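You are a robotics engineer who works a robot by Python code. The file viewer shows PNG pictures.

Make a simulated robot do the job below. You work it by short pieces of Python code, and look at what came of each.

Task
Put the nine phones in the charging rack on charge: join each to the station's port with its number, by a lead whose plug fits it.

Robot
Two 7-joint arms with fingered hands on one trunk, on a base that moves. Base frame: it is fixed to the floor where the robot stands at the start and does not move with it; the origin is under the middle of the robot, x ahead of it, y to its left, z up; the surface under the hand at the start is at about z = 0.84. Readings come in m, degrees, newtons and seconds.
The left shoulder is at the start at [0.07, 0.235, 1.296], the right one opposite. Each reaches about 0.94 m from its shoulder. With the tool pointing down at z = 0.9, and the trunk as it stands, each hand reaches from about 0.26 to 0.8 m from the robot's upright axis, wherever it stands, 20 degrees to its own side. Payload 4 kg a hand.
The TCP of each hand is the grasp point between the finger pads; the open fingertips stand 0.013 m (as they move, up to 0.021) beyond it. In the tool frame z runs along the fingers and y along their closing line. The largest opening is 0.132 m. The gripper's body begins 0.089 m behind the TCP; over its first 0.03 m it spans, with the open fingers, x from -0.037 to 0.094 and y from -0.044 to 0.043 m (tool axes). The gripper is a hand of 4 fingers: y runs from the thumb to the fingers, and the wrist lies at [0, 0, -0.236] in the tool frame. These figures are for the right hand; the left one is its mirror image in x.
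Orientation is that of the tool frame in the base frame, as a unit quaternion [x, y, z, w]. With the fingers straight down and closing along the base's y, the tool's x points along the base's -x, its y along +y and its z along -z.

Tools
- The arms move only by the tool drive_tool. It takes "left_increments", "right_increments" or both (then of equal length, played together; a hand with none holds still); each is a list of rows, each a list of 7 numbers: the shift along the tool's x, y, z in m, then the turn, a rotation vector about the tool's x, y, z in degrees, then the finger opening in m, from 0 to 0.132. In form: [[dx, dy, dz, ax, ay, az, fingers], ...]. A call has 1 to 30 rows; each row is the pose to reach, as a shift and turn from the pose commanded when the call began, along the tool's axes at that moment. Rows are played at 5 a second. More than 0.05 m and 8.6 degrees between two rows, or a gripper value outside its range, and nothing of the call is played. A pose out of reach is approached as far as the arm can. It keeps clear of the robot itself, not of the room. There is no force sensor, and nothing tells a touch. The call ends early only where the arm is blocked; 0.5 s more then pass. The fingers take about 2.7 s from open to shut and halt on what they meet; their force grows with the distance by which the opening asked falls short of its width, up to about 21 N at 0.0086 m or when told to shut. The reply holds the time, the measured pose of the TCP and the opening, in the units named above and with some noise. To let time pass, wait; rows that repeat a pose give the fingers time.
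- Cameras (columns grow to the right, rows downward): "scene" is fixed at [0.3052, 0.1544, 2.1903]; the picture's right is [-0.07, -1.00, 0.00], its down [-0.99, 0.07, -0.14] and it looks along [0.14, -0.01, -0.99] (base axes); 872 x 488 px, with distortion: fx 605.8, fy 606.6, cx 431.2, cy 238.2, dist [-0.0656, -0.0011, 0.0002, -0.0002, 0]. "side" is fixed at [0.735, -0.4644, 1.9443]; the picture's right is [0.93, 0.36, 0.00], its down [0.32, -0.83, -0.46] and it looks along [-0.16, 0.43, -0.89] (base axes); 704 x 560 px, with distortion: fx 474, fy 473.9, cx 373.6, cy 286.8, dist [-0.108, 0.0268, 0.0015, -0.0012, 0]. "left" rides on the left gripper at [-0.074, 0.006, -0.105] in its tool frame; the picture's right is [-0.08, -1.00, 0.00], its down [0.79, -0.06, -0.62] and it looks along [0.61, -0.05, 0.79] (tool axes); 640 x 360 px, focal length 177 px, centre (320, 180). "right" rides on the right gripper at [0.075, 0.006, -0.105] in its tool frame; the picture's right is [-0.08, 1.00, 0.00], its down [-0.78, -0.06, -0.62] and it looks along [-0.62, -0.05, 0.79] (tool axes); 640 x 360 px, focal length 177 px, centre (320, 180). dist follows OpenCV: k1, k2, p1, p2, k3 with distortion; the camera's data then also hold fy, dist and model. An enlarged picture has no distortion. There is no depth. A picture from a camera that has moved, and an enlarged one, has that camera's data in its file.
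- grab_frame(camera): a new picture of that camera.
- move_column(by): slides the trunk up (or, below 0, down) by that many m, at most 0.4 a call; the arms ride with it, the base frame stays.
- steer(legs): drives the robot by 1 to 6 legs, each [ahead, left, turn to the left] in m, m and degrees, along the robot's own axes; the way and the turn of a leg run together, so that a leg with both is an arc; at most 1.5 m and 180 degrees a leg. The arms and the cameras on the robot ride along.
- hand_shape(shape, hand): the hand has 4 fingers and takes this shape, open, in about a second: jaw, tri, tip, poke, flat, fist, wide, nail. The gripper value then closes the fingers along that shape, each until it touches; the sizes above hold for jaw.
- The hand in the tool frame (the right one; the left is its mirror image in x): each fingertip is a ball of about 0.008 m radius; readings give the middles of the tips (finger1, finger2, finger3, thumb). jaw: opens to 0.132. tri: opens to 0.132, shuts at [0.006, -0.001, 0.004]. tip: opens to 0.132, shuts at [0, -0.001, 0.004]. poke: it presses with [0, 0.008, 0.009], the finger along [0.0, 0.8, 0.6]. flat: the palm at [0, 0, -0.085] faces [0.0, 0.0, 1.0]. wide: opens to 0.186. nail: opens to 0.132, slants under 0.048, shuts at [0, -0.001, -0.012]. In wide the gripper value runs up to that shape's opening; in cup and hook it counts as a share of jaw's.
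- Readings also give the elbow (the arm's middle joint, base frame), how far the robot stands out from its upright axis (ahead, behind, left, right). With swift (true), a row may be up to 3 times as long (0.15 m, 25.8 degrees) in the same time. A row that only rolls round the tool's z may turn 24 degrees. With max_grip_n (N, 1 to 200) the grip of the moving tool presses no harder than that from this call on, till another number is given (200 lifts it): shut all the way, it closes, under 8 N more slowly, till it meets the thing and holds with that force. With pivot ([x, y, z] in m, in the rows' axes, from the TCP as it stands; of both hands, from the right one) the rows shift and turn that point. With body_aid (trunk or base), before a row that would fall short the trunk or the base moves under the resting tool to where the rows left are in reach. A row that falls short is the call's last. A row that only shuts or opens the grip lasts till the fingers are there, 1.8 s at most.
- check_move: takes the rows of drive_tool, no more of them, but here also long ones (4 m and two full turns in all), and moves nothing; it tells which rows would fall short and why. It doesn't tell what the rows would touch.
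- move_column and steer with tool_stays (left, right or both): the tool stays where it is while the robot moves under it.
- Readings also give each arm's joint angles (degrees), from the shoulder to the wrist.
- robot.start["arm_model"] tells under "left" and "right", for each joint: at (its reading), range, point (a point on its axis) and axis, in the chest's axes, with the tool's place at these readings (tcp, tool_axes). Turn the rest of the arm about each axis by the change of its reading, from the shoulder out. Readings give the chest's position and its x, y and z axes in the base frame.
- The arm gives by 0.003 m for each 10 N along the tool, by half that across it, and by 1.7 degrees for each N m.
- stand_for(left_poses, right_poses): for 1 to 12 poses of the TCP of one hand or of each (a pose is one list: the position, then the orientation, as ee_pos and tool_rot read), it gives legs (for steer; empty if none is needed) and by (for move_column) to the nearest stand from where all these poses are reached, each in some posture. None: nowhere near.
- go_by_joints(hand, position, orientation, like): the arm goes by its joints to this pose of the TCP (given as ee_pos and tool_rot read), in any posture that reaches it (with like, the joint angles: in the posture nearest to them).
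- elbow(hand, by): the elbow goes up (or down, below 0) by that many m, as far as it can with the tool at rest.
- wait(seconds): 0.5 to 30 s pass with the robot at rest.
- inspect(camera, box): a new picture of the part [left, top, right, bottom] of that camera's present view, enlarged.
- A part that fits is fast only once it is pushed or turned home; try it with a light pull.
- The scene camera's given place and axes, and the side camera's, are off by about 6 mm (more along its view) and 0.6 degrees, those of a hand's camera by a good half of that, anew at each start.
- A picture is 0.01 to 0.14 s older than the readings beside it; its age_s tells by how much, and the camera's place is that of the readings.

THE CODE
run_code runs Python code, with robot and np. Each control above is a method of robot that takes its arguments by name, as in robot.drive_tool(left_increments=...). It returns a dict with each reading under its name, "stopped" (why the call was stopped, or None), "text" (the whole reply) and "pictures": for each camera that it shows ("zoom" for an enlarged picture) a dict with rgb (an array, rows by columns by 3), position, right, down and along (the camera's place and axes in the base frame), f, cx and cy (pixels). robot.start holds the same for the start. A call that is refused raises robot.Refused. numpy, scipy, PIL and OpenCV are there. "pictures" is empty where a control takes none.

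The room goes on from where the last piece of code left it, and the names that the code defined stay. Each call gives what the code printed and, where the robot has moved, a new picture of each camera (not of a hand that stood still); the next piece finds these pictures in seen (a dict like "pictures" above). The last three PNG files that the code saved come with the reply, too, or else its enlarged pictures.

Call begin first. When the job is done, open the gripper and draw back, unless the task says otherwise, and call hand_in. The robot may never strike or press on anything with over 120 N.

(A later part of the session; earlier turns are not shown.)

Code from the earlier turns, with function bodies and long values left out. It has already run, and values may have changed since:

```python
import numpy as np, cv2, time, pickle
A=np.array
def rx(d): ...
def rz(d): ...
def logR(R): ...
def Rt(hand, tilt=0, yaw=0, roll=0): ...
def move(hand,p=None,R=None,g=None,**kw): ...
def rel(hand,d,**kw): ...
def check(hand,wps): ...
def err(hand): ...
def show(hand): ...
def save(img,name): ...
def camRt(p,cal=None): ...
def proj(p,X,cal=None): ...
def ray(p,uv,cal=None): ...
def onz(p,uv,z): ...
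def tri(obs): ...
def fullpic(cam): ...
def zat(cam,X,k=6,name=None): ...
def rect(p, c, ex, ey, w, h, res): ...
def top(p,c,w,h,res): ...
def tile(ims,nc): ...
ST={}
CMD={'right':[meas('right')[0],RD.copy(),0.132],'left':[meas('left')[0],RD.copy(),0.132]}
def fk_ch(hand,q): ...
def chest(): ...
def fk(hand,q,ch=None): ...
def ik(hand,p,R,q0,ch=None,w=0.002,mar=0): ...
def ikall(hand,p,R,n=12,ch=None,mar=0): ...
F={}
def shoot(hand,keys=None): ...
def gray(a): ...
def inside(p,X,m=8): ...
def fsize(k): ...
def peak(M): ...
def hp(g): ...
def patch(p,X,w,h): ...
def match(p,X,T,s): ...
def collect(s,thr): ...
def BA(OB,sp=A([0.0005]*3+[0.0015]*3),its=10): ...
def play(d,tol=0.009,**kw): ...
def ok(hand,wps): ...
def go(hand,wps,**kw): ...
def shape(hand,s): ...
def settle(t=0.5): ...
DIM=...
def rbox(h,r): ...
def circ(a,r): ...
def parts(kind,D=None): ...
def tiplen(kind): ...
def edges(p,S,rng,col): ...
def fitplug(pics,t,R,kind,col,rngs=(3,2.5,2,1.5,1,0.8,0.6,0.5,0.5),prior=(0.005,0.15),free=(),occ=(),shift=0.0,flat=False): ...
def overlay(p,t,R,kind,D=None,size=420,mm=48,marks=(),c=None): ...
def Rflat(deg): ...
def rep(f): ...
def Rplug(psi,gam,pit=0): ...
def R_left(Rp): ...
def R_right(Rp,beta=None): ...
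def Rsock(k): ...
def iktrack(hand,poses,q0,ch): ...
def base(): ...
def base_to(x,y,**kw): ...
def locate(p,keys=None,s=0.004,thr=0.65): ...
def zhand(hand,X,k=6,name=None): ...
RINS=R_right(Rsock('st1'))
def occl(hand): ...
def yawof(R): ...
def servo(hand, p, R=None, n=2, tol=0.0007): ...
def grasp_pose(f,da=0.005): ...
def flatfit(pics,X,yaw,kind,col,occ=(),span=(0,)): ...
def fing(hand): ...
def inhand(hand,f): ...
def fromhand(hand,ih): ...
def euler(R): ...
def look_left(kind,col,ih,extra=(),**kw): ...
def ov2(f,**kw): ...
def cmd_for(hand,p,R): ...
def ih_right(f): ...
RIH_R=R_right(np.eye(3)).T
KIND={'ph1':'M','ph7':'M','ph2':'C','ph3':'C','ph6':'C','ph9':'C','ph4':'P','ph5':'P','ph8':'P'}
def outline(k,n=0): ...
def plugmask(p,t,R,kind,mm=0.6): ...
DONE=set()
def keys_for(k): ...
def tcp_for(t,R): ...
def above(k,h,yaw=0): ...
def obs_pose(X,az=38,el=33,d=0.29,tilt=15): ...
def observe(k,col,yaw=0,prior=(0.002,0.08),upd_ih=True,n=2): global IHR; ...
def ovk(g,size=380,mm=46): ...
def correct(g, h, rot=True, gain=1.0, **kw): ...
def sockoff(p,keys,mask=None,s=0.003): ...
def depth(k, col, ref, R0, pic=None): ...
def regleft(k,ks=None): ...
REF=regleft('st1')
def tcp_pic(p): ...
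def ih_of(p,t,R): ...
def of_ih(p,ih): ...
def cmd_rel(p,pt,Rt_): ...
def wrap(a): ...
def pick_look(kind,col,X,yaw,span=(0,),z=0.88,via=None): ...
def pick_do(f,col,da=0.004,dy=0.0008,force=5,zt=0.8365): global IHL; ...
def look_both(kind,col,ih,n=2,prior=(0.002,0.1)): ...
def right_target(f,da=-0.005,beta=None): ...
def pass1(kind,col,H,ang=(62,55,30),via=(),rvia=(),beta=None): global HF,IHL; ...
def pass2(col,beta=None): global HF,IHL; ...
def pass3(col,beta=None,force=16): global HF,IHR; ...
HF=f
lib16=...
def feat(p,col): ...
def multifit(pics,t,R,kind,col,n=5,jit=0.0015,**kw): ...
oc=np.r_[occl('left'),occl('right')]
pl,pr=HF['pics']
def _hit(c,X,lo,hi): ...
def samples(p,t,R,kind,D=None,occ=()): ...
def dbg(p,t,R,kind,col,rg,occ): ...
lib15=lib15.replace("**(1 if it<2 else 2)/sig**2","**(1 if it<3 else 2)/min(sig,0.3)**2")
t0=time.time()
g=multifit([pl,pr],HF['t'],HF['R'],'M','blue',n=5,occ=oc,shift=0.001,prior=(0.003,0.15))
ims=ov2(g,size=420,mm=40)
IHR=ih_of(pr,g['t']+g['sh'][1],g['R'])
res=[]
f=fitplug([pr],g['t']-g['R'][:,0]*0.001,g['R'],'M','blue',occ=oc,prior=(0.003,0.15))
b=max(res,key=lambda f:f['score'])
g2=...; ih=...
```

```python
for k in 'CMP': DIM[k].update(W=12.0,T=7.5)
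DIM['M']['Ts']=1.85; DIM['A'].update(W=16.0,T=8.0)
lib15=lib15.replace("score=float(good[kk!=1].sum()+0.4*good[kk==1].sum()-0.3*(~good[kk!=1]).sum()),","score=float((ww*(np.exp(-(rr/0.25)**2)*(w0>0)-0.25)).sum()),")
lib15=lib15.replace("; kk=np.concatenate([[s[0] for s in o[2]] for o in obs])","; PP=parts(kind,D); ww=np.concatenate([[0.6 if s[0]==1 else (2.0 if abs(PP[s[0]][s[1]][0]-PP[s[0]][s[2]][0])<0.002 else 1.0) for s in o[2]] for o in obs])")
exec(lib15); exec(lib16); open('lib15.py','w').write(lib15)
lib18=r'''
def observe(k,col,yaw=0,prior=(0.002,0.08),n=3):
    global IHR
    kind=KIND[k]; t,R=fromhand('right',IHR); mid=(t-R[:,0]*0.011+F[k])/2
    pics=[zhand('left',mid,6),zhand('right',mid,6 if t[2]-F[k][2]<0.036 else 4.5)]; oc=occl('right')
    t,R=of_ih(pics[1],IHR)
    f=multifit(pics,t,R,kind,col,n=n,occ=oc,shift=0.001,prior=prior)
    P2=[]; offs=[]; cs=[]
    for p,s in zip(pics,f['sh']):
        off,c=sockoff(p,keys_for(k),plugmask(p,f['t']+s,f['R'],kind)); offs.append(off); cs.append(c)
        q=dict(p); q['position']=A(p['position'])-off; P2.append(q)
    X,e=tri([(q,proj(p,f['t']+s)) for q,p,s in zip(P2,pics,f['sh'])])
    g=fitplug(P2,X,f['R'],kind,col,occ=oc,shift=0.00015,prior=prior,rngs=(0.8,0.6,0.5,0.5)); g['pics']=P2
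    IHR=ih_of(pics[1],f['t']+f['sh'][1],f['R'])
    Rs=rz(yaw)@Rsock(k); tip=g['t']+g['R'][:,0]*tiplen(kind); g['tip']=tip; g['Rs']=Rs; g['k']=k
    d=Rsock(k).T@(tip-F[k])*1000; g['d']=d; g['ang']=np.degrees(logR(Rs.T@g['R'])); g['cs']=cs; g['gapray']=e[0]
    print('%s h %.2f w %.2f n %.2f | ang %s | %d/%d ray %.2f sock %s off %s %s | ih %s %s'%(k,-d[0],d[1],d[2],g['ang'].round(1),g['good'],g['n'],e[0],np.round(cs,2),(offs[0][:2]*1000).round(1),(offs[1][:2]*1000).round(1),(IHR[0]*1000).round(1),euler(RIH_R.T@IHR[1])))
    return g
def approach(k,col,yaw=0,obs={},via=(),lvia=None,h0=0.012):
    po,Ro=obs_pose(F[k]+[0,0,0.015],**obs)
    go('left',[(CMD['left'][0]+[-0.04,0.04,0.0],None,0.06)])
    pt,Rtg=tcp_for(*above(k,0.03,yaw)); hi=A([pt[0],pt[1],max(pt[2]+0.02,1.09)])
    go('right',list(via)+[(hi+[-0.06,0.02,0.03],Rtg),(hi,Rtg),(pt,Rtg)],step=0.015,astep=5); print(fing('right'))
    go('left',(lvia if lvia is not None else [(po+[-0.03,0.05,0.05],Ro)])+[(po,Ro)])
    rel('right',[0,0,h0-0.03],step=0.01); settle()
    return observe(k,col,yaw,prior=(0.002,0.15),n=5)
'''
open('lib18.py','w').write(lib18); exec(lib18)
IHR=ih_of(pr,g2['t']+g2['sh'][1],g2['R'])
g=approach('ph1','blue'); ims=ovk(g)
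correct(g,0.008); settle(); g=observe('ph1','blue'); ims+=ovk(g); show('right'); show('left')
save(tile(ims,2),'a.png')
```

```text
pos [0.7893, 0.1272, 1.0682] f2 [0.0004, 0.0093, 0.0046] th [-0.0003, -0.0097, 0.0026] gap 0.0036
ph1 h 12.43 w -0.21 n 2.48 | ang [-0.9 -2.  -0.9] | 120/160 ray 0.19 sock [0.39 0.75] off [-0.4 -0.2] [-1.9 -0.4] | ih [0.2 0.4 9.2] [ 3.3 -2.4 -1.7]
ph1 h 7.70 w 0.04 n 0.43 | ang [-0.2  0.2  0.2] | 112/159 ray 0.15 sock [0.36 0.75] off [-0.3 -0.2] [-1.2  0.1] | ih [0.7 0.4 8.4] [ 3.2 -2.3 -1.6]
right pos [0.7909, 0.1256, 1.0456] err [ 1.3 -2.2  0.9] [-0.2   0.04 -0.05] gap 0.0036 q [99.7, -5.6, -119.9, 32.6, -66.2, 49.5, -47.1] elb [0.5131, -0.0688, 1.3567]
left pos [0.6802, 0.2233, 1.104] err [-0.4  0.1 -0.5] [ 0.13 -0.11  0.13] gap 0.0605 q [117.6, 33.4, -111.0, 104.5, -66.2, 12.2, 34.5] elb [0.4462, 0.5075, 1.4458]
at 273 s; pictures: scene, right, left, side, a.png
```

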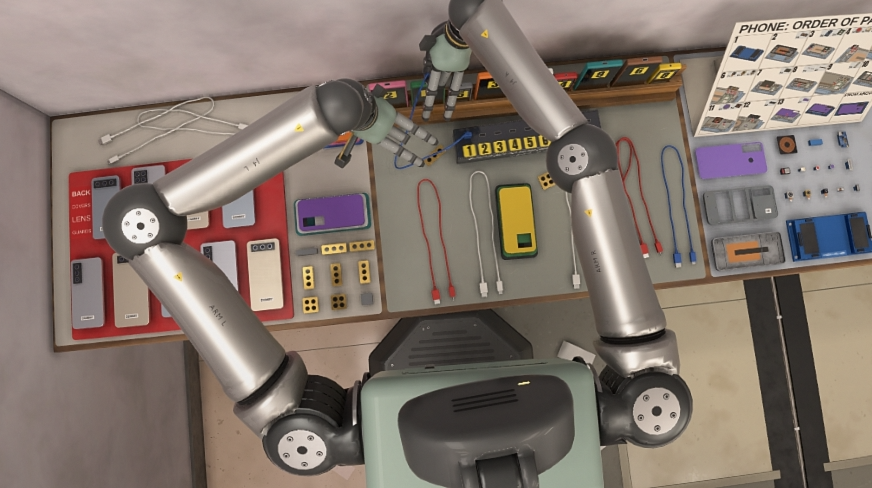

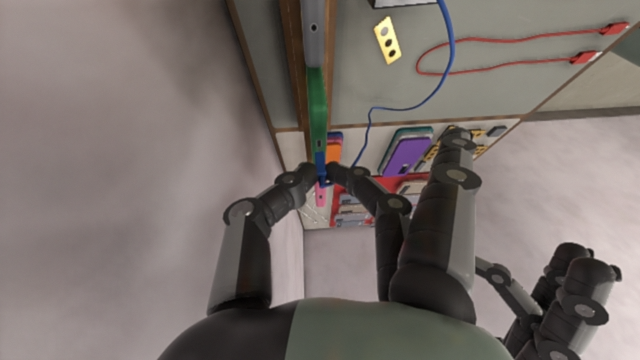

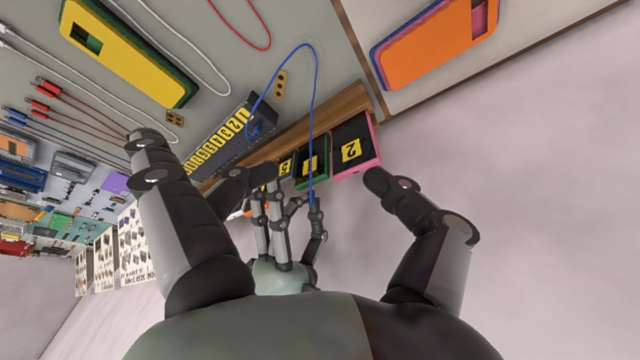

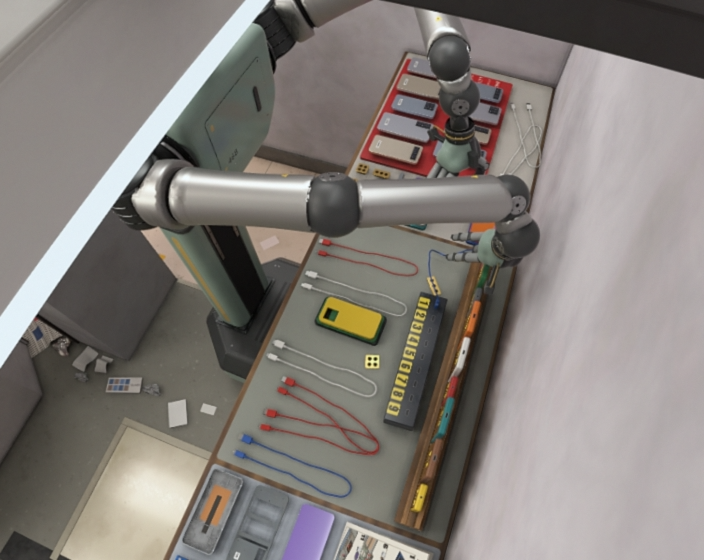

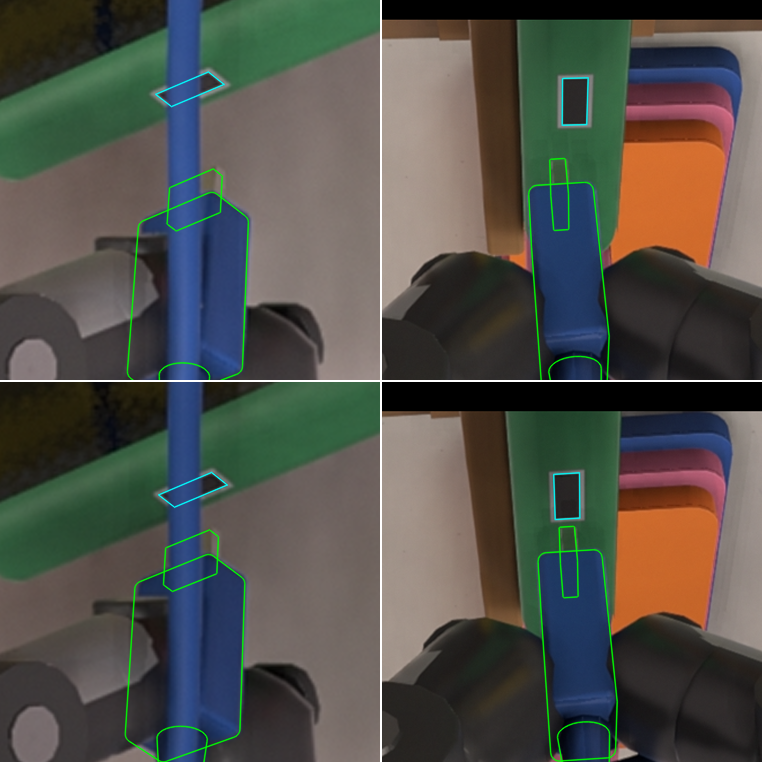

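```python
po,Ro=obs_pose(F['ph1']+[0,0,0.015],az=52,el=35); go('left',[(po,Ro)]); settle()
g=observe('ph1','blue'); ims=ovk(g)
for h in [0.003,0.0015]:
    correct(g,h,step=0.004); settle(); g=observe('ph1','blue')
ims+=ovk(g,mm=36)
save(tile(ims,2),'a.png')
```

```text
ph1 h 7.64 w 0.15 n 0.40 | ang [-2.6  0.4 -0.2] | 110/147 ray 0.20 sock [0.61 0.75] off [-0.5  0.6] [-1.3  0.2] | ih [0.5 0.4 8.6] [ 3.3 -2.3 -2.4]
ph1 h 2.18 w 0.52 n -1.43 | ang [ 3.1 -0.4 -0.3] | 127/157 ray 0.17 sock [0.17 0.43] off [-0.5  0.7] [-1.8  0.7] | ih [-0.3  0.4 10.1] [ 4.1 -2.5 -2.6]
ph1 h 1.51 w 0.15 n 0.04 | ang [-0.1 -1.2  0.1] | 126/153 ray 0.19 sock [0.34 0.26] off [0.5 0.5] [-0.   0.8] | ih [-0.6  0.4 10.8] [ 4.2 -3.6 -2.7]
at 277 s; pictures: scene, right, left, side, a.png
```

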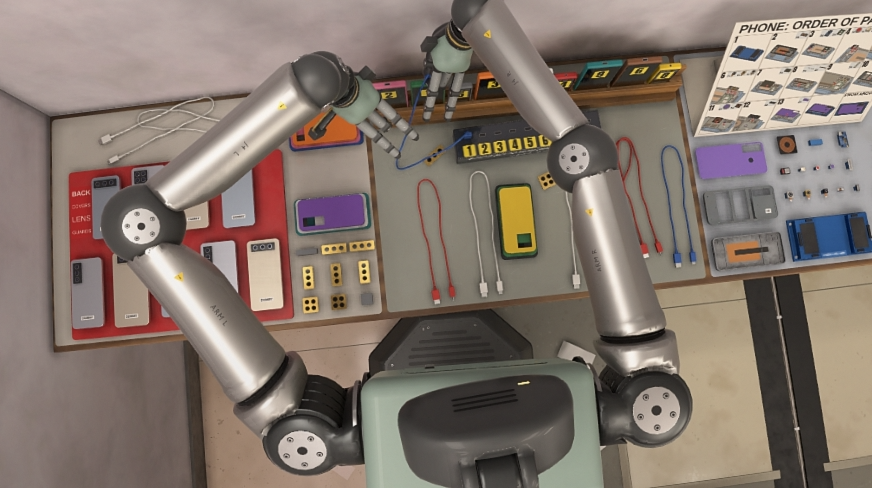

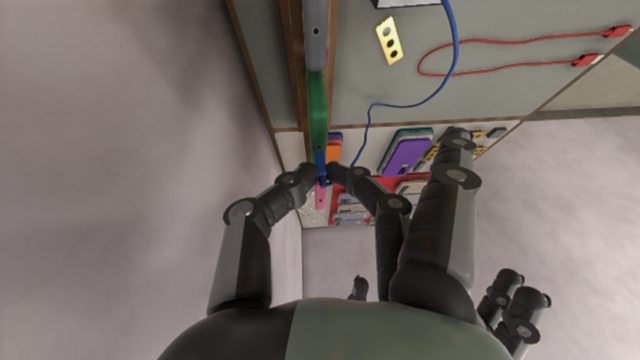

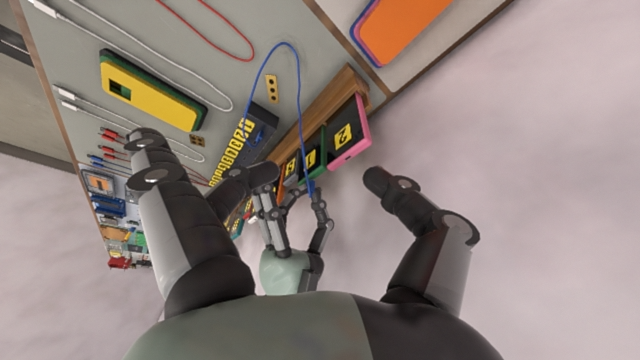

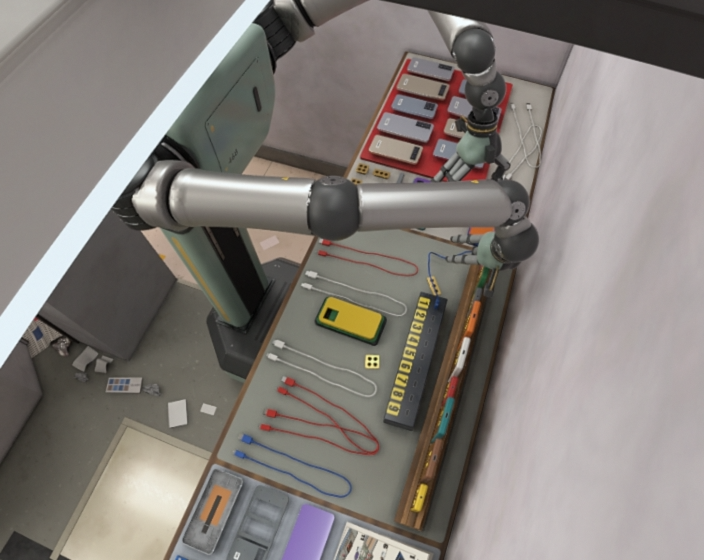

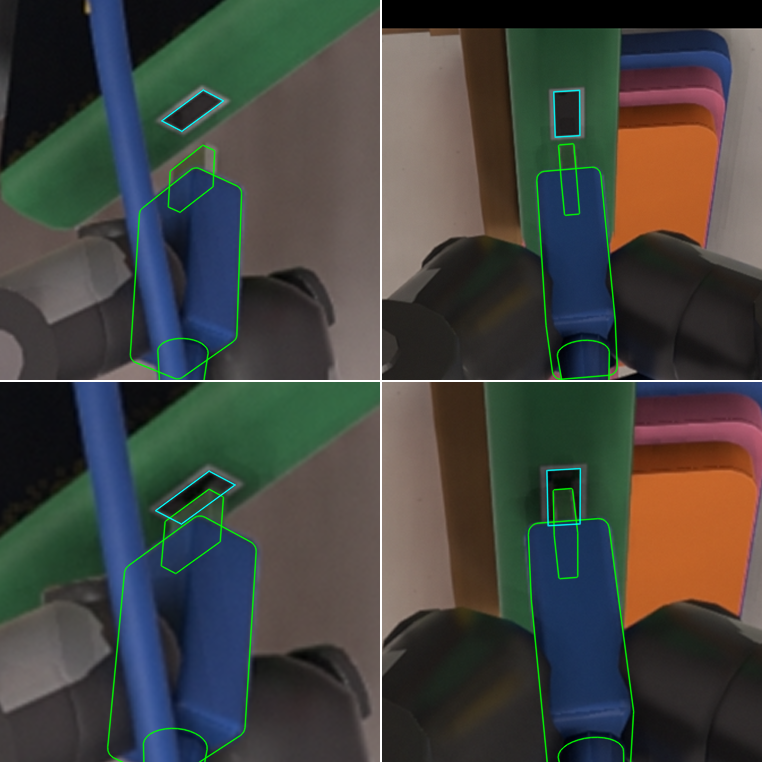

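```python
lib19=r'''
def push(g,col,steps,yaw=0,stop=True):
    global REF
    k=g['k']; REF=g['pics'][0]; out=[]; e0=err('right')[0][2]
    for dz in steps:
        rel('right',[0,0,-dz],step=0.0015,max_grip_n=20,tol=0.013); f=depth(k,col,REF,g['Rs']); out.append(f)
        if err('right')[0][2]-e0>8.5: print('force limit'); break
    return out
'''
open('lib19.py','w').write(lib19); exec(lib19)
fs_=push(g,'blue',[0.003,0.003,0.003,0.002])
save(tile([ovk(f,mm=40)[0] for f in fs_],2),'a.png')
```

```text
ph1 depth 0.51 of 5.5 miss 0.39 ang [-0.4 -1.   1.5] 58/67 | cmd z 1.0363 err [ 1.2 -1.4  2. ] gap 0.0037
ph1 depth 1.31 of 5.5 miss 0.65 ang [-1.1 -1.9  1.1] 57/64 | cmd z 1.0333 err [ 1.7 -0.2  5. ] gap 0.0038
ph1 depth 2.43 of 5.5 miss 0.40 ang [-0.7 -1.5  1.5] 57/66 | cmd z 1.0303 err [ 0.7 -0.9  5.3] gap 0.0039
ph1 depth 5.00 of 5.5 miss 0.10 ang [-0.8 -1.3  1.4] 56/66 | cmd z 1.0283 err [ 0.2 -0.5  4.9] gap 0.004
at 280 s; pictures: scene, right, side, a.png
```

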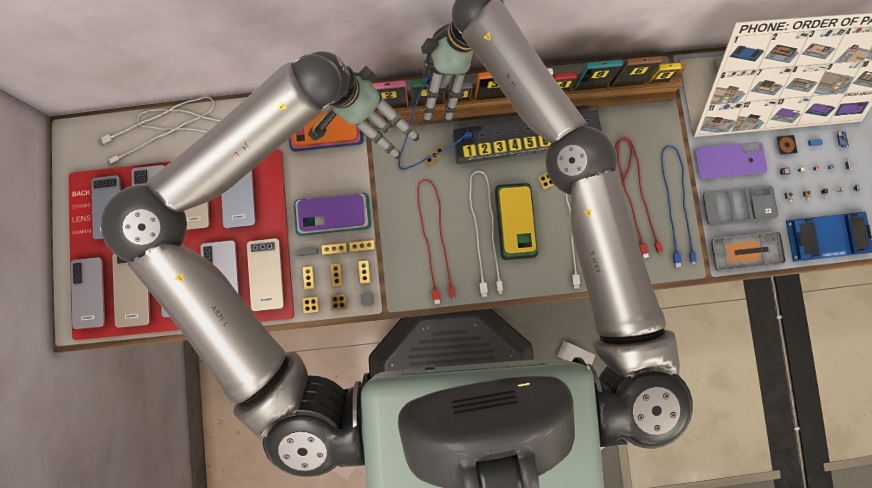

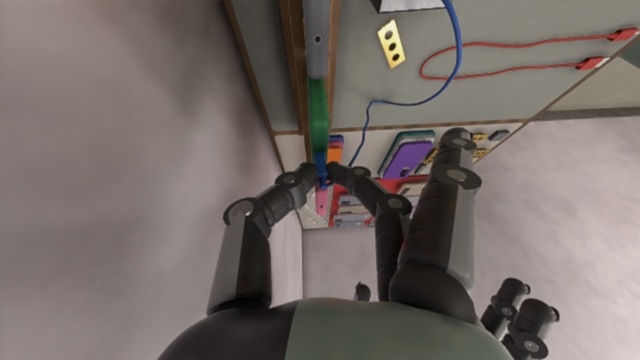

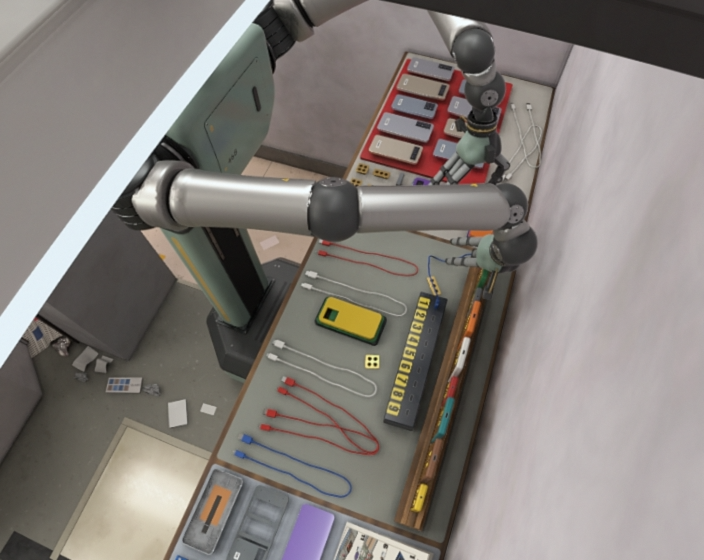

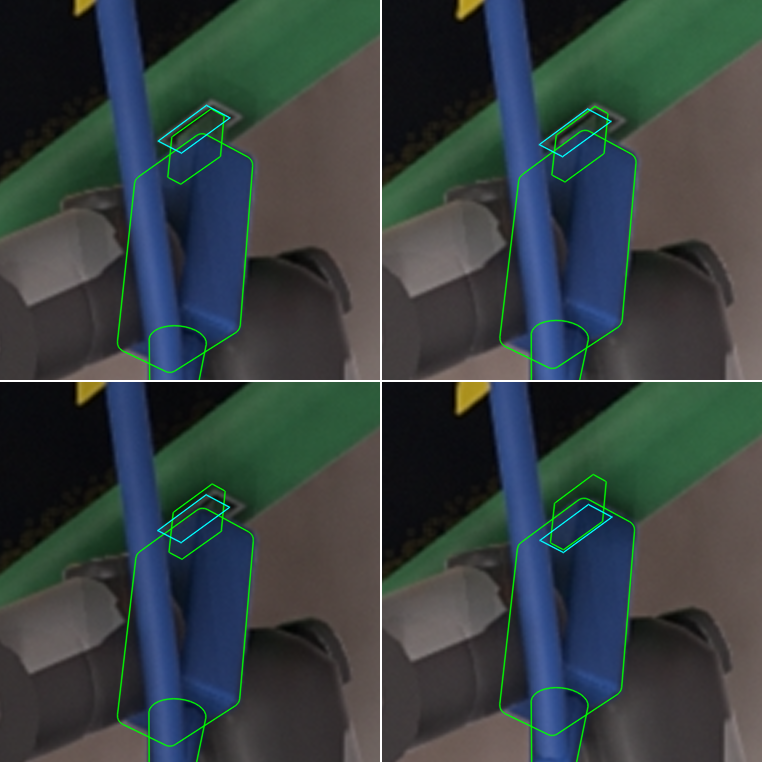

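```python
fs_=push(g,'blue',[0.0015,0.001])
ims=[ovk(fs_[-1],mm=40)[0]]
lib20=r'''
def release(g,col,out=None,e0=0.5):
    k=g['k']; e=err('right')[0][2]-e0
    rel('right',[0,0,e/1000+0.0003],step=0.003); f0=depth(k,col,REF,g['Rs'])
    rel('right',[0,0,0.0012]); f1=depth(k,col,REF,g['Rs'])
    rel('right',[0,0,-0.005],step=0.003); rel('right',[0,0,0.003])
    move('right',g=0.028,hold=1); P0=CMD['right'][0].copy()
    out=out or [[0,-0.02,0.02],[-0.01,-0.07,0.07],[-0.06,-0.11,max(0.09,1.12-P0[2])]]
    go('right',[(P0+A(o),None) for o in out],step=0.012); settle(1.0)
    DONE.add(k); f2=depth(k,col,REF,g['Rs']); return [f1,f2]
'''
open('lib20.py','w').write(lib20); exec(lib20)
fs_=release(g,'blue'); ims+=[ovk(f,mm=40)[0] for f in fs_]
save(tile([tile(ims,3),tile([zat('scene',F['ph1'],6)['rgb'][:,136:736],zat('side',F['ph1'],6)['rgb'][40:527,80:620]],2)],1),'a.png')
```

```text
ph1 depth 4.99 of 5.5 miss 0.16 ang [-0.9 -1.3  1.2] 55/65 | cmd z 1.0268 err [ 0.3 -0.4  6.2] gap 0.004
ph1 depth 5.38 of 5.5 miss 0.00 ang [-0.7 -0.8  0. ] 53/64 | cmd z 1.0258 err [1.1 0.  6.1] gap 0.0041
ph1 depth 5.11 of 5.5 miss 0.40 ang [-0.5 -0.2 -0.4] 54/66 | cmd z 1.0317 err [ 1.5 -0.6  1.4] gap 0.0041
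ph1 depth 5.32 of 5.5 miss 0.17 ang [-0.3 -0.7 -0.2] 52/65 | cmd z 1.0329 err [-0.1  0.4  2.2] gap 0.0039
ph1 depth 6.35 of 5.5 miss 0.05 ang [-2.9 -0.5  0.2] 69/82 | cmd z 1.1209 err [ 0.3 -2.2  2.3] gap 0.0297
at 291 s; pictures: scene, right, side, a.png
```

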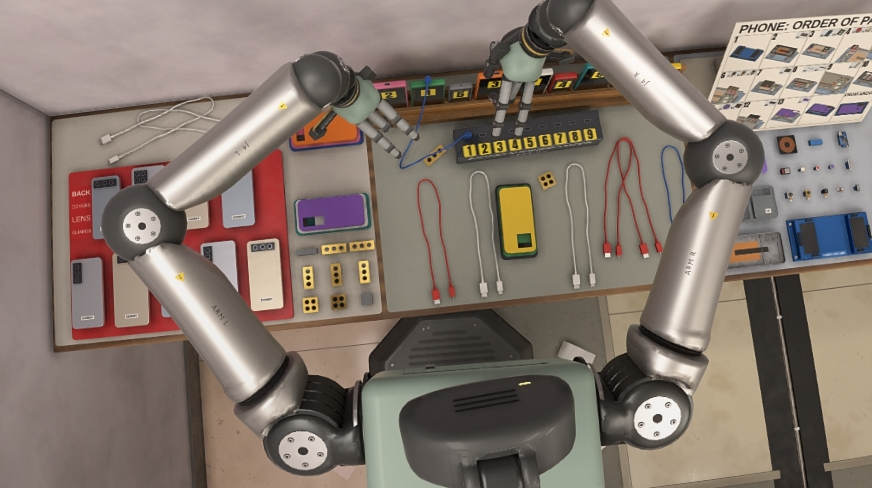

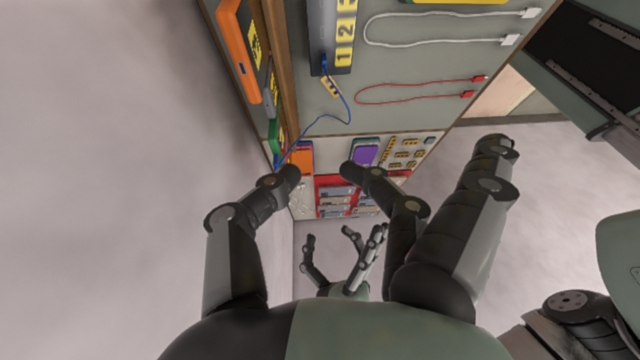

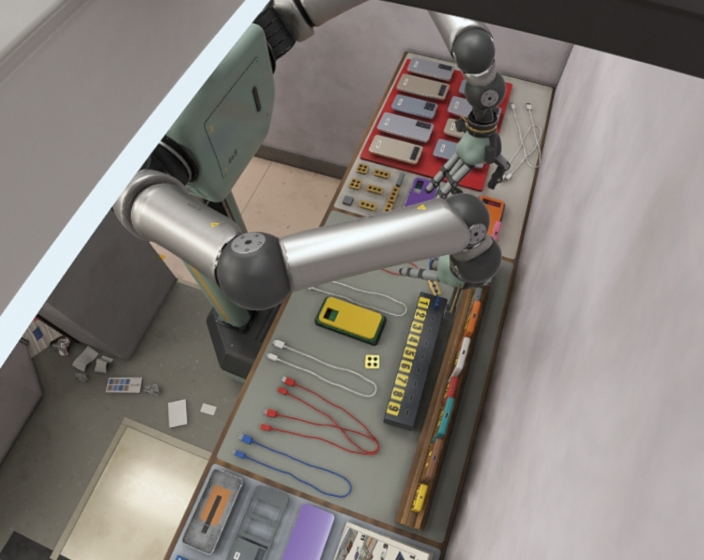

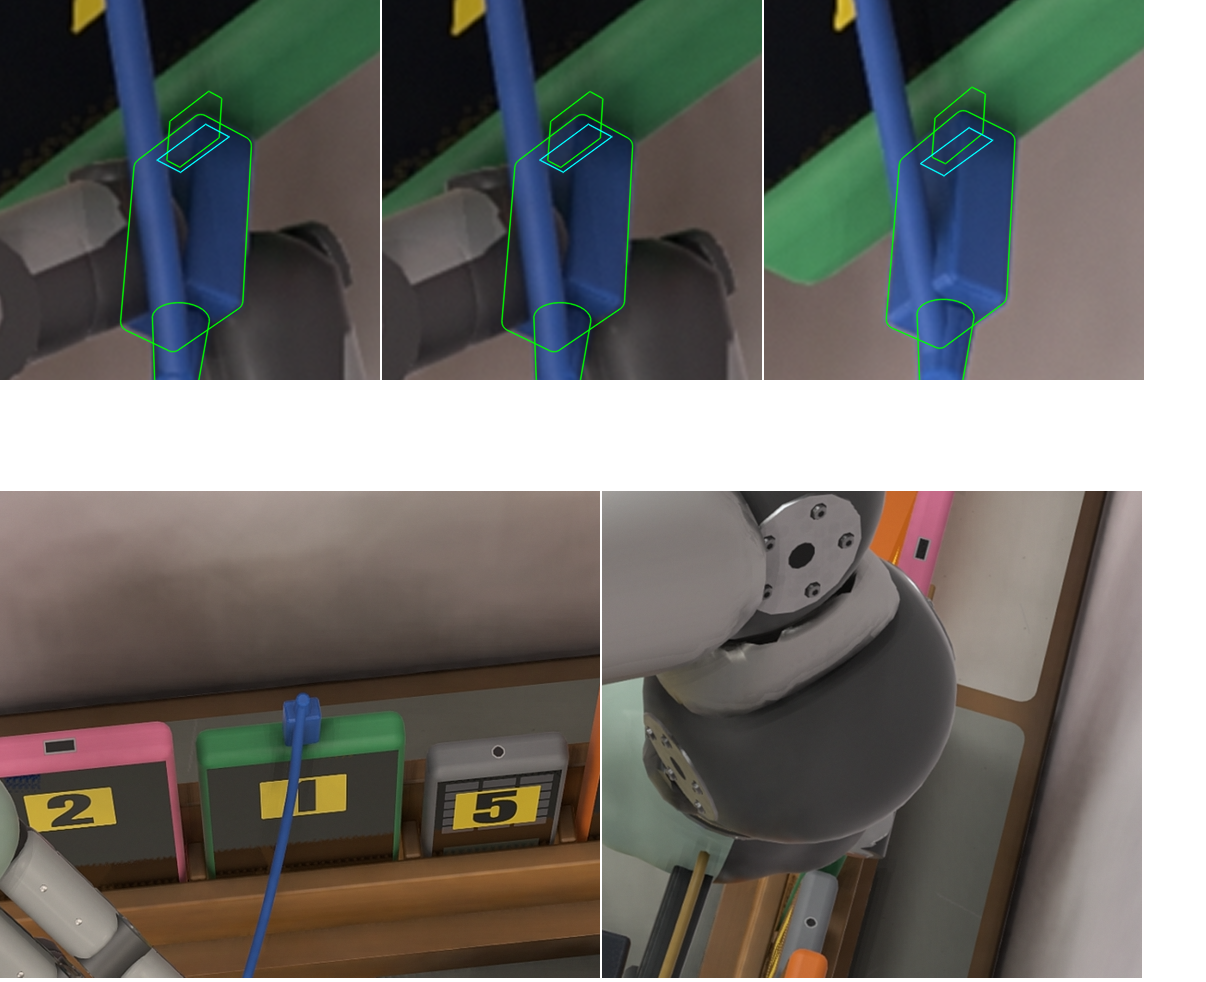

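```python
go('left',[(CMD['left'][0]+[-0.06,0.02,0.04],None),([0.52,0.28,1.10],Rt('left',0,-30))])
go('right',[([0.58,-0.05,1.14],RINS)])
pa=zat('scene',[0.76,0.84,0.85],6); pb=zat('scene',[0.76,0.60,0.85],6); pd=zat('side',[0.76,0.70,0.85],6)
save(tile([pa['rgb'],pb['rgb']],1),'a.png'); save(pd['rgb'],'b.png'); show('left')
```

```text
left pos [0.5215, 0.2767, 1.0983] err [ 1.5 -3.3 -1.7] [ 0.05 -0.25  0.09] gap 0.0605 q [128.5, 39.3, -116.1, 128.7, -71.6, 22.1, 56.4] elb [0.4046, 0.5333, 1.4812]
at 295 s; pictures: scene, right, left, side, a.png, b.png
```

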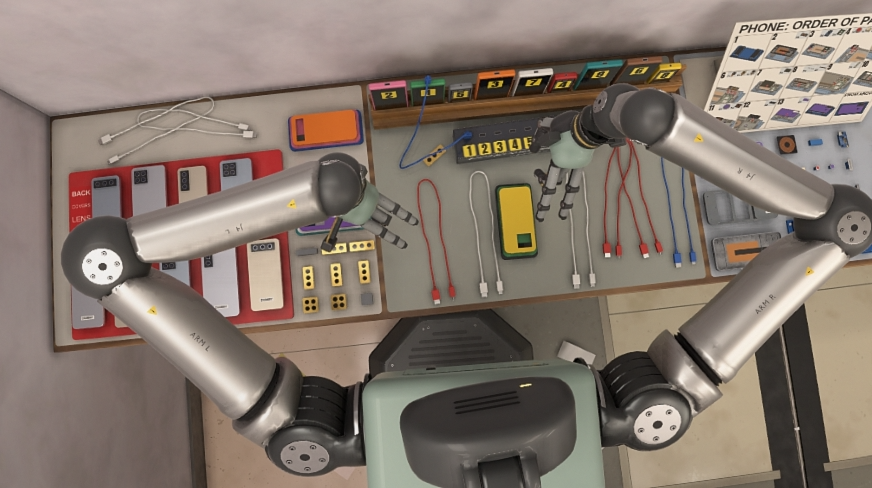

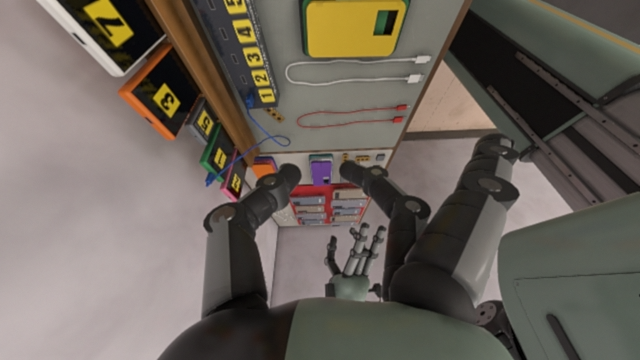

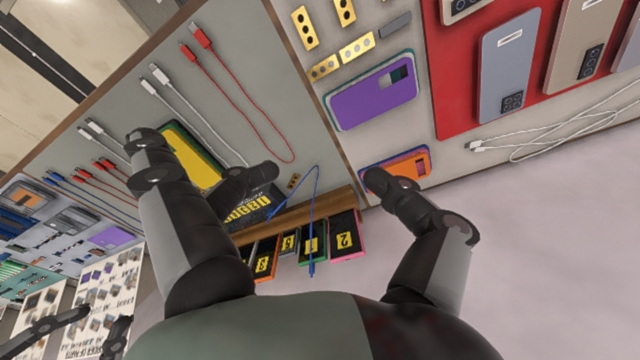

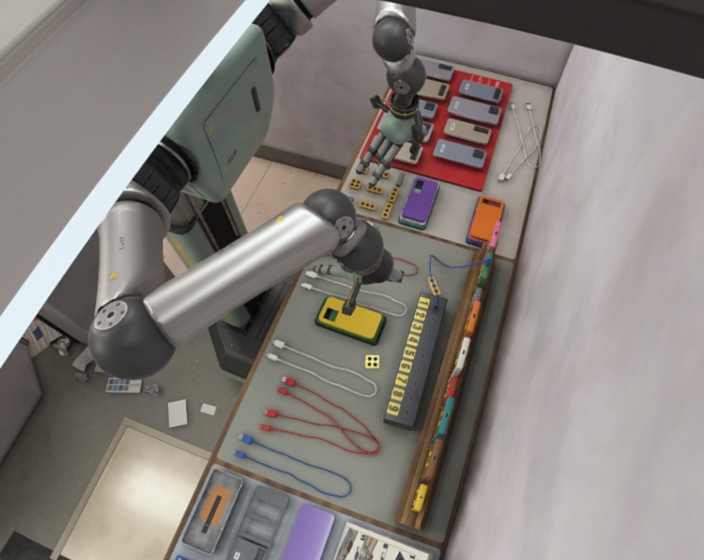

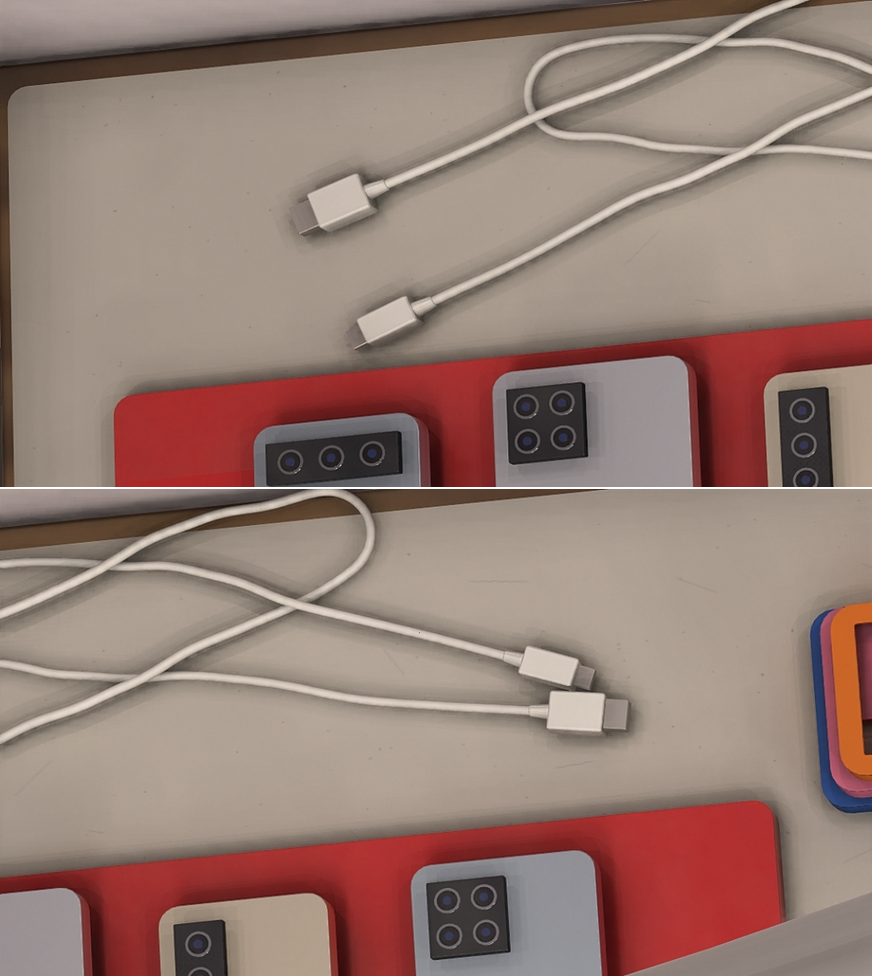

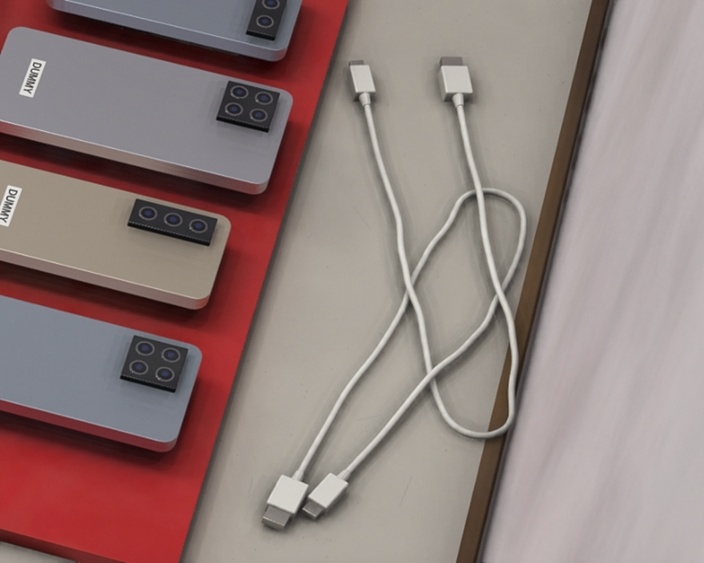

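```python
lib21=r'''
def topmap(c,w,h,res=0.0005,z=0.845,k=3,cam='scene',name=None):
    c=A([c[0],c[1],z]); p=zat(cam,c,k); im=np.ascontiguousarray(top(p,c,w,h,res)); H_,W_=im.shape[:2]
    for x in np.arange(np.ceil((c[0]-h/2)/0.05)*0.05,c[0]+h/2,0.05):
        v=int(round((H_-1)/2-(x-c[0])/res)); im[v,::4]=[0,255,255]; cv2.putText(im,'%.2f'%x,(2,v-2),0,0.4,(0,255,255),1)
    for y in np.arange(np.ceil((c[1]-w/2)/0.05)*0.05,c[1]+w/2,0.05):
        u=int(round((W_-1)/2-(y-c[1])/res)); im[::4,min(u,W_-1)]=[0,255,255]; cv2.putText(im,'%.2f'%y,(u+2,12),0,0.4,(0,255,255),1)
    if name: save(im,name)
    return im,p
def sfit(p,uv,uv2,kind,col,extra=()):
    X=onz(p,uv,0.848); X2=onz(p,uv2,0.847); yaw=np.degrees(np.arctan2(*(X2-X)[[1,0]]))
    f=flatfit([p]+list(extra),X[:2],yaw,kind,col); print(kind,f['t'],round(yawof(f['R']),1),rep(f)); return f
'''
open('lib21.py','w').write(lib21); exec(lib21)
im,p=topmap([0.76,0.72],0.62,0.26,0.0006,k=2.6,name='a.png')
XA=sfit(pa,(338,203),(303,218),'A','white'); XS=sfit(pa,(385,322),(355,338),'C','white')
YA=sfit(pb,(577,223),(617,225),'A','white'); YS=sfit(pb,(549,178),(585,190),'C','white')
```

```text
A [0.7838 0.8822 0.845 ] 110.5 good 99/163 rms 0.11 sd [0.13 0.18 0.3  0.17 0.17 0.34]
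C [0.7326 0.8629 0.845 ] 113.7 good 63/129 rms 0.08 sd [0.12 0.18 0.3  0.17 0.17 0.42]
A [0.7666 0.5494 0.845 ] -97.0 good 67/156 rms 0.08 sd [0.12 0.11 0.3  0.17 0.17 0.33]
C [0.7865 0.5598 0.845 ] -108.9 good 65/119 rms 0.10 sd [0.12 0.12 0.3  0.17 0.17 0.38]
at 295 s; pictures: a.png
```

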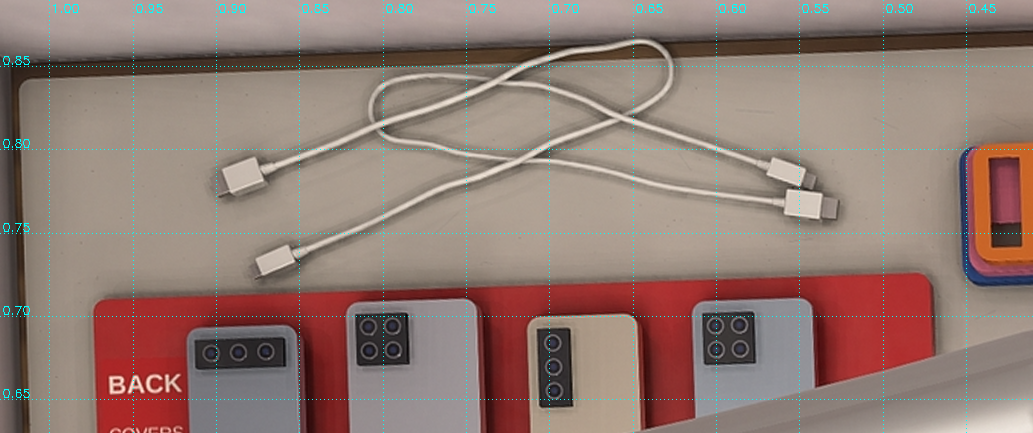

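```python
for a,b in [((525,405),(260,97)),((562,402),(255,115)),((527,441),(238,92)),((563,438),(233,110))]:
    print(tri([(pa,a),(pd,b)]))
print(ST['r']['stands out'])
go('right',[([0.50,-0.12,1.16],RINS)])
base_to(0.14,0.36)
Rg=Rt('left',0,110.5-180)
print(check('left',[([0.74,0.80,1.0],Rg),([0.784,0.882,0.90],Rg),([0.784,0.882,0.85],Rg),([0.784,0.882,0.835],Rt('left',0,-15))]))
print(iktrack('left',[([0.74,0.80,1.0],Rg),([0.784,0.882,0.85],Rg)],ST['r']['left_joint angles'],chest()))
```

```text
(array([0.683 , 0.7913, 0.8801]), [1.28, 1.28])
(array([0.6836, 0.7775, 0.8792]), [1.05, 1.05])
(array([0.6698, 0.792 , 0.8784]), [0.44, 0.44])
(array([0.6705, 0.7787, 0.877 ]), [0.28, 0.28])
[0.544, 0.288, 0.511, 0.556]
base [0.1415 0.3616 0.    ] [0.467, 0.288, 0.513, 0.61]
every row is in reach
left fingertips at the last pose, as now bent (base frame): [[0.737, 0.788, 0.846], [0.776, 0.844, 0.837], [0.782, 0.776, 0.846], [0.796, 0.919, 0.838]]
[(array([ 117.,   40., -143.,   75.,  -61.,   28.,  -37.]), np.float64(0.0), array([0.46, 0.82, 1.41])), (array([  83.,   28., -143.,   26.,  -51.,   44.,  -52.]), np.float64(0.01), array([0.52, 0.76, 1.25]))]
at 300 s; pictures: scene, right, left, side
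```

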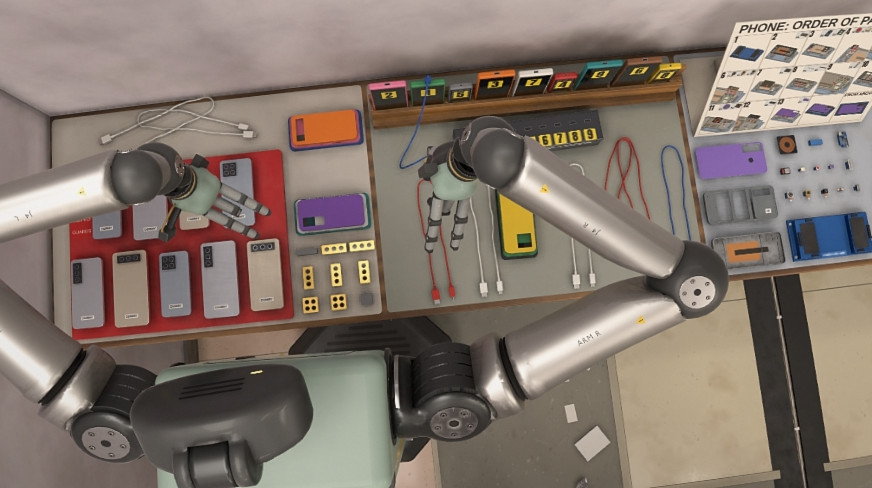

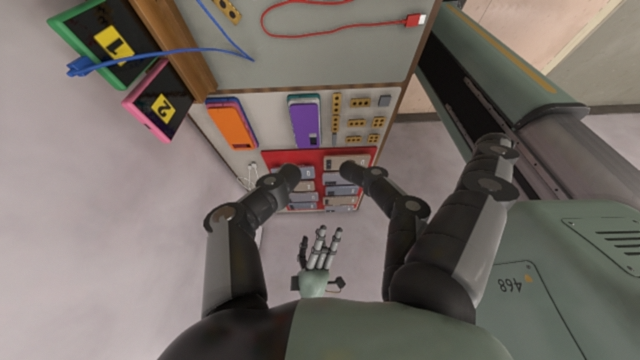

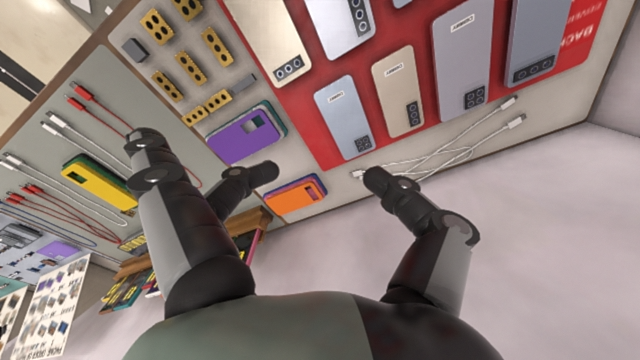

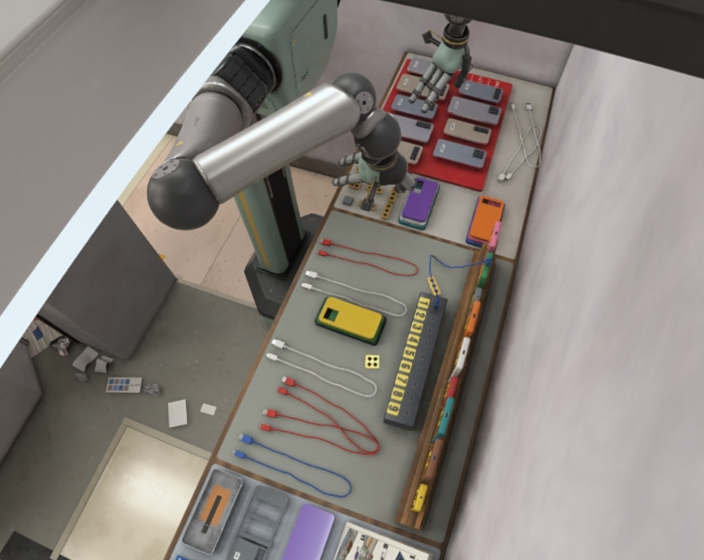

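```python
print(tri([(pa,(338,203)),(pd,(455,78))]))
shape('left','tip')
go('left',[([0.68,0.70,1.04],Rt('left',0,-45),0.026)]); show('left'); print(ST['r']['stands out'])
go('left',[([0.75,0.80,0.98],Rt('left',0,-60))]); show('left'); print(ST['r']['stands out'])
p1=zhand('left',[0.68,0.80,0.86],3); p2=zhand('left',[0.78,0.88,0.845],3)
save(tile([p1['rgb'],p2['rgb']],2),'a.png')
```

```text
(array([0.782 , 0.8816, 0.8502]), [0.05, 0.05])
left pos [0.6794, 0.6989, 1.0405] err [-0.6 -1.1  0.5] [-0.    0.   -0.03] gap 0.0302 q [122.0, 45.7, -130.9, 99.1, -70.2, 18.6, 3.7] elb [0.4407, 0.8303, 1.4343]
[0.595, 0.288, 0.562, 0.609]
left pos [0.7526, 0.7973, 0.9779] err [ 2.6 -2.7 -2.1] [ 0.  -0.  -0.1] gap 0.0248 q [107.5, 42.7, -130.2, 69.3, -68.0, 21.3, -33.8] elb [0.4766, 0.8139, 1.3773]
[0.673, 0.288, 0.544, 0.609]
at 305 s; pictures: scene, left, side, a.png
```

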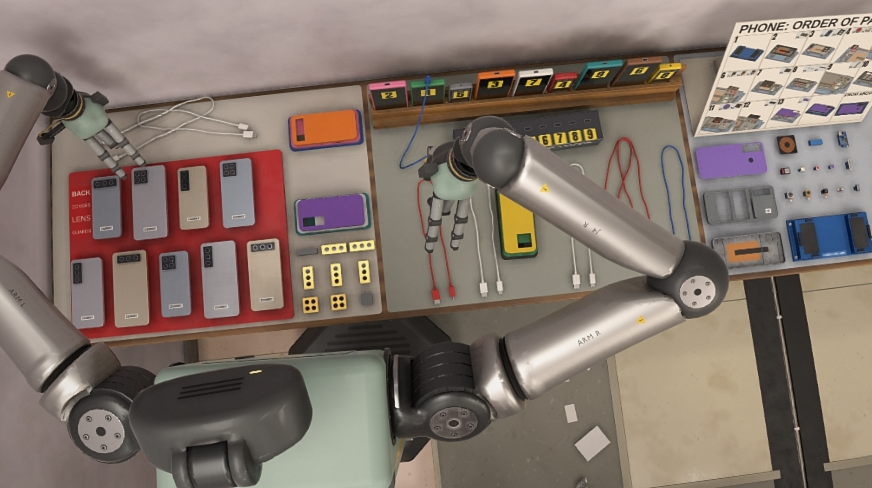

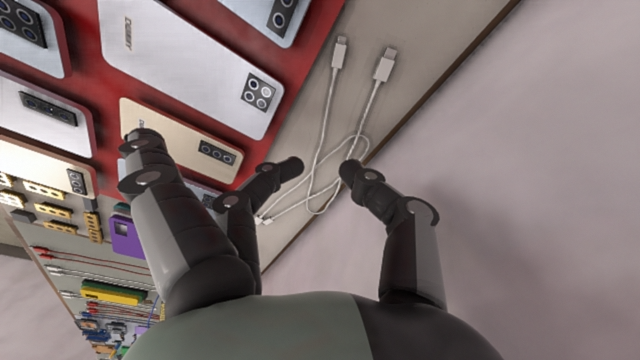

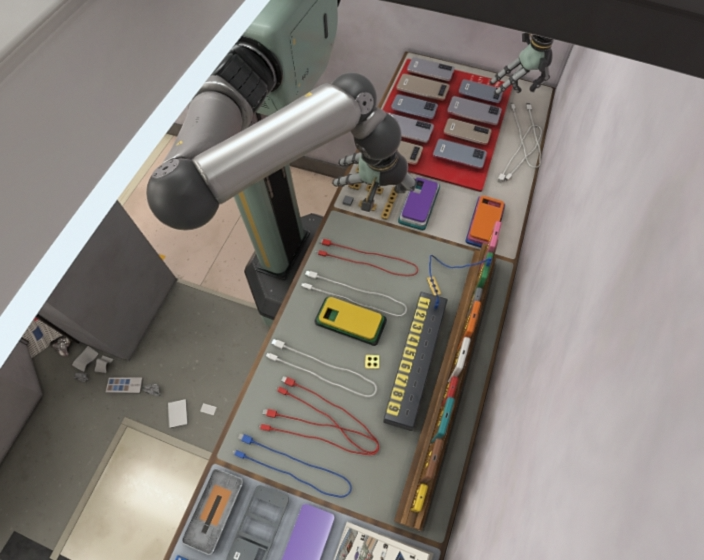

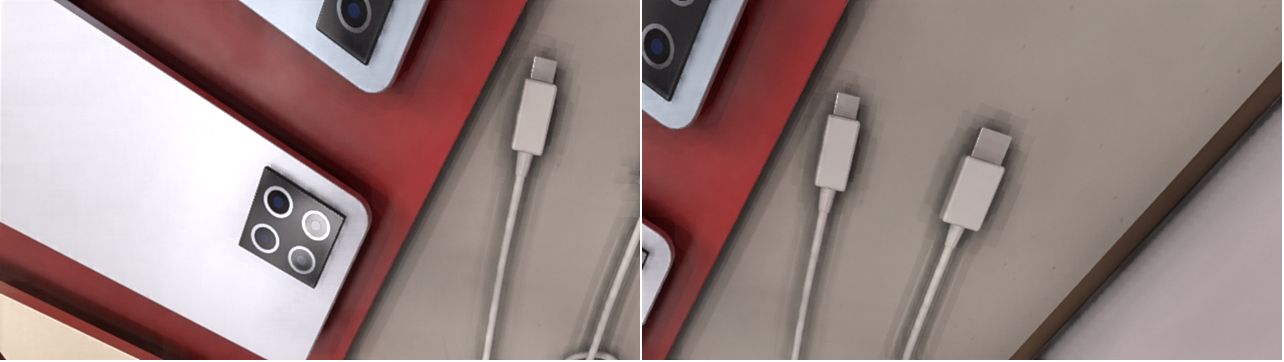

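```python
print(tri([(pa,(525,405)),(p1,(315,225))]),tri([(pa,(562,402)),(p1,(302,260))]))
# red board edge: find z where the two views agree
for z in [0.842,0.85,0.855,0.86,0.865,0.87]:
    a=onz(pa,(400,365),z); b=onz(p1,(445,175),z); c=onz(pd,(268,290),z); print(z,a,b,c)
print(onz(p2,(520,215),0.841),onz(p2,(620,120),0.841))
```

```text
(array([0.6843, 0.7928, 0.879 ]), [0.27, 0.27]) (array([0.6849, 0.7788, 0.8779]), [0.1, 0.1])
0.842 [0.7154 0.8609 0.842 ] [0.7151 0.8273 0.842 ] [0.721  0.6906 0.842 ]
0.85 [0.713  0.8567 0.85  ] [0.7148 0.8283 0.85  ] [0.7211 0.6823 0.85  ]
0.855 [0.7115 0.8541 0.855 ] [0.7147 0.829  0.855 ] [0.7212 0.6771 0.855 ]
0.86 [0.71   0.8515 0.86  ] [0.7146 0.8296 0.86  ] [0.7212 0.6718 0.86  ]
0.865 [0.7085 0.8488 0.865 ] [0.7144 0.8303 0.865 ] [0.7213 0.6666 0.865 ]
0.87 [0.707  0.8462 0.87  ] [0.7143 0.8309 0.87  ] [0.7214 0.6614 0.87  ]
[0.8535 0.92   0.841 ] [0.8557 0.9583 0.841 ]
at 305 s; pictures: none, as the robot has not moved
```

```python
f=flatfit([p2],XA['t'][:2],110.5,'A','white'); print(f['t'],yawof(f['R']),rep(f)); XA=f
r=shape('left','poke'); print(r['left_fingertips'],r['left_finger_gap'])
go('left',[([0.78,0.86,0.92],Rt('left',0,0))]); show('left'); print(ST['r']['left_fingertips'],ST['r']['stands out'])
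save(overlay(p2,f['t'],f['R'],'A',size=300),'a.png')
```

```text
[0.7834 0.8812 0.8446] 110.18375109330788 good 145/176 rms 0.09 sd [0.09 0.05 0.27 0.17 0.17 0.2 ]
[[-0.023, 0.0082, -0.0289], [0.0003, 0.011, -0.0298], [0.0231, 0.0094, -0.0302], [0.0007, 0.0022, 0.0044]] 0.0001
left pos [0.7825, 0.8599, 0.9184] err [ 2.5 -0.1 -1.6] [-0.34  0.11  0.23] gap 0.0001 q [90.7, 35.1, -122.2, 36.6, -70.3, 25.2, 6.0] elb [0.51, 0.7763, 1.3029]
[[-0.0231, 0.0113, -0.0337], [0.0007, 0.0114, -0.0336], [0.0236, 0.011, -0.0327], [0.0003, 0.0005, 0.0032]] [0.685, 0.288, 0.543, 0.609]
at 309 s; pictures: scene, left, side, a.png
```

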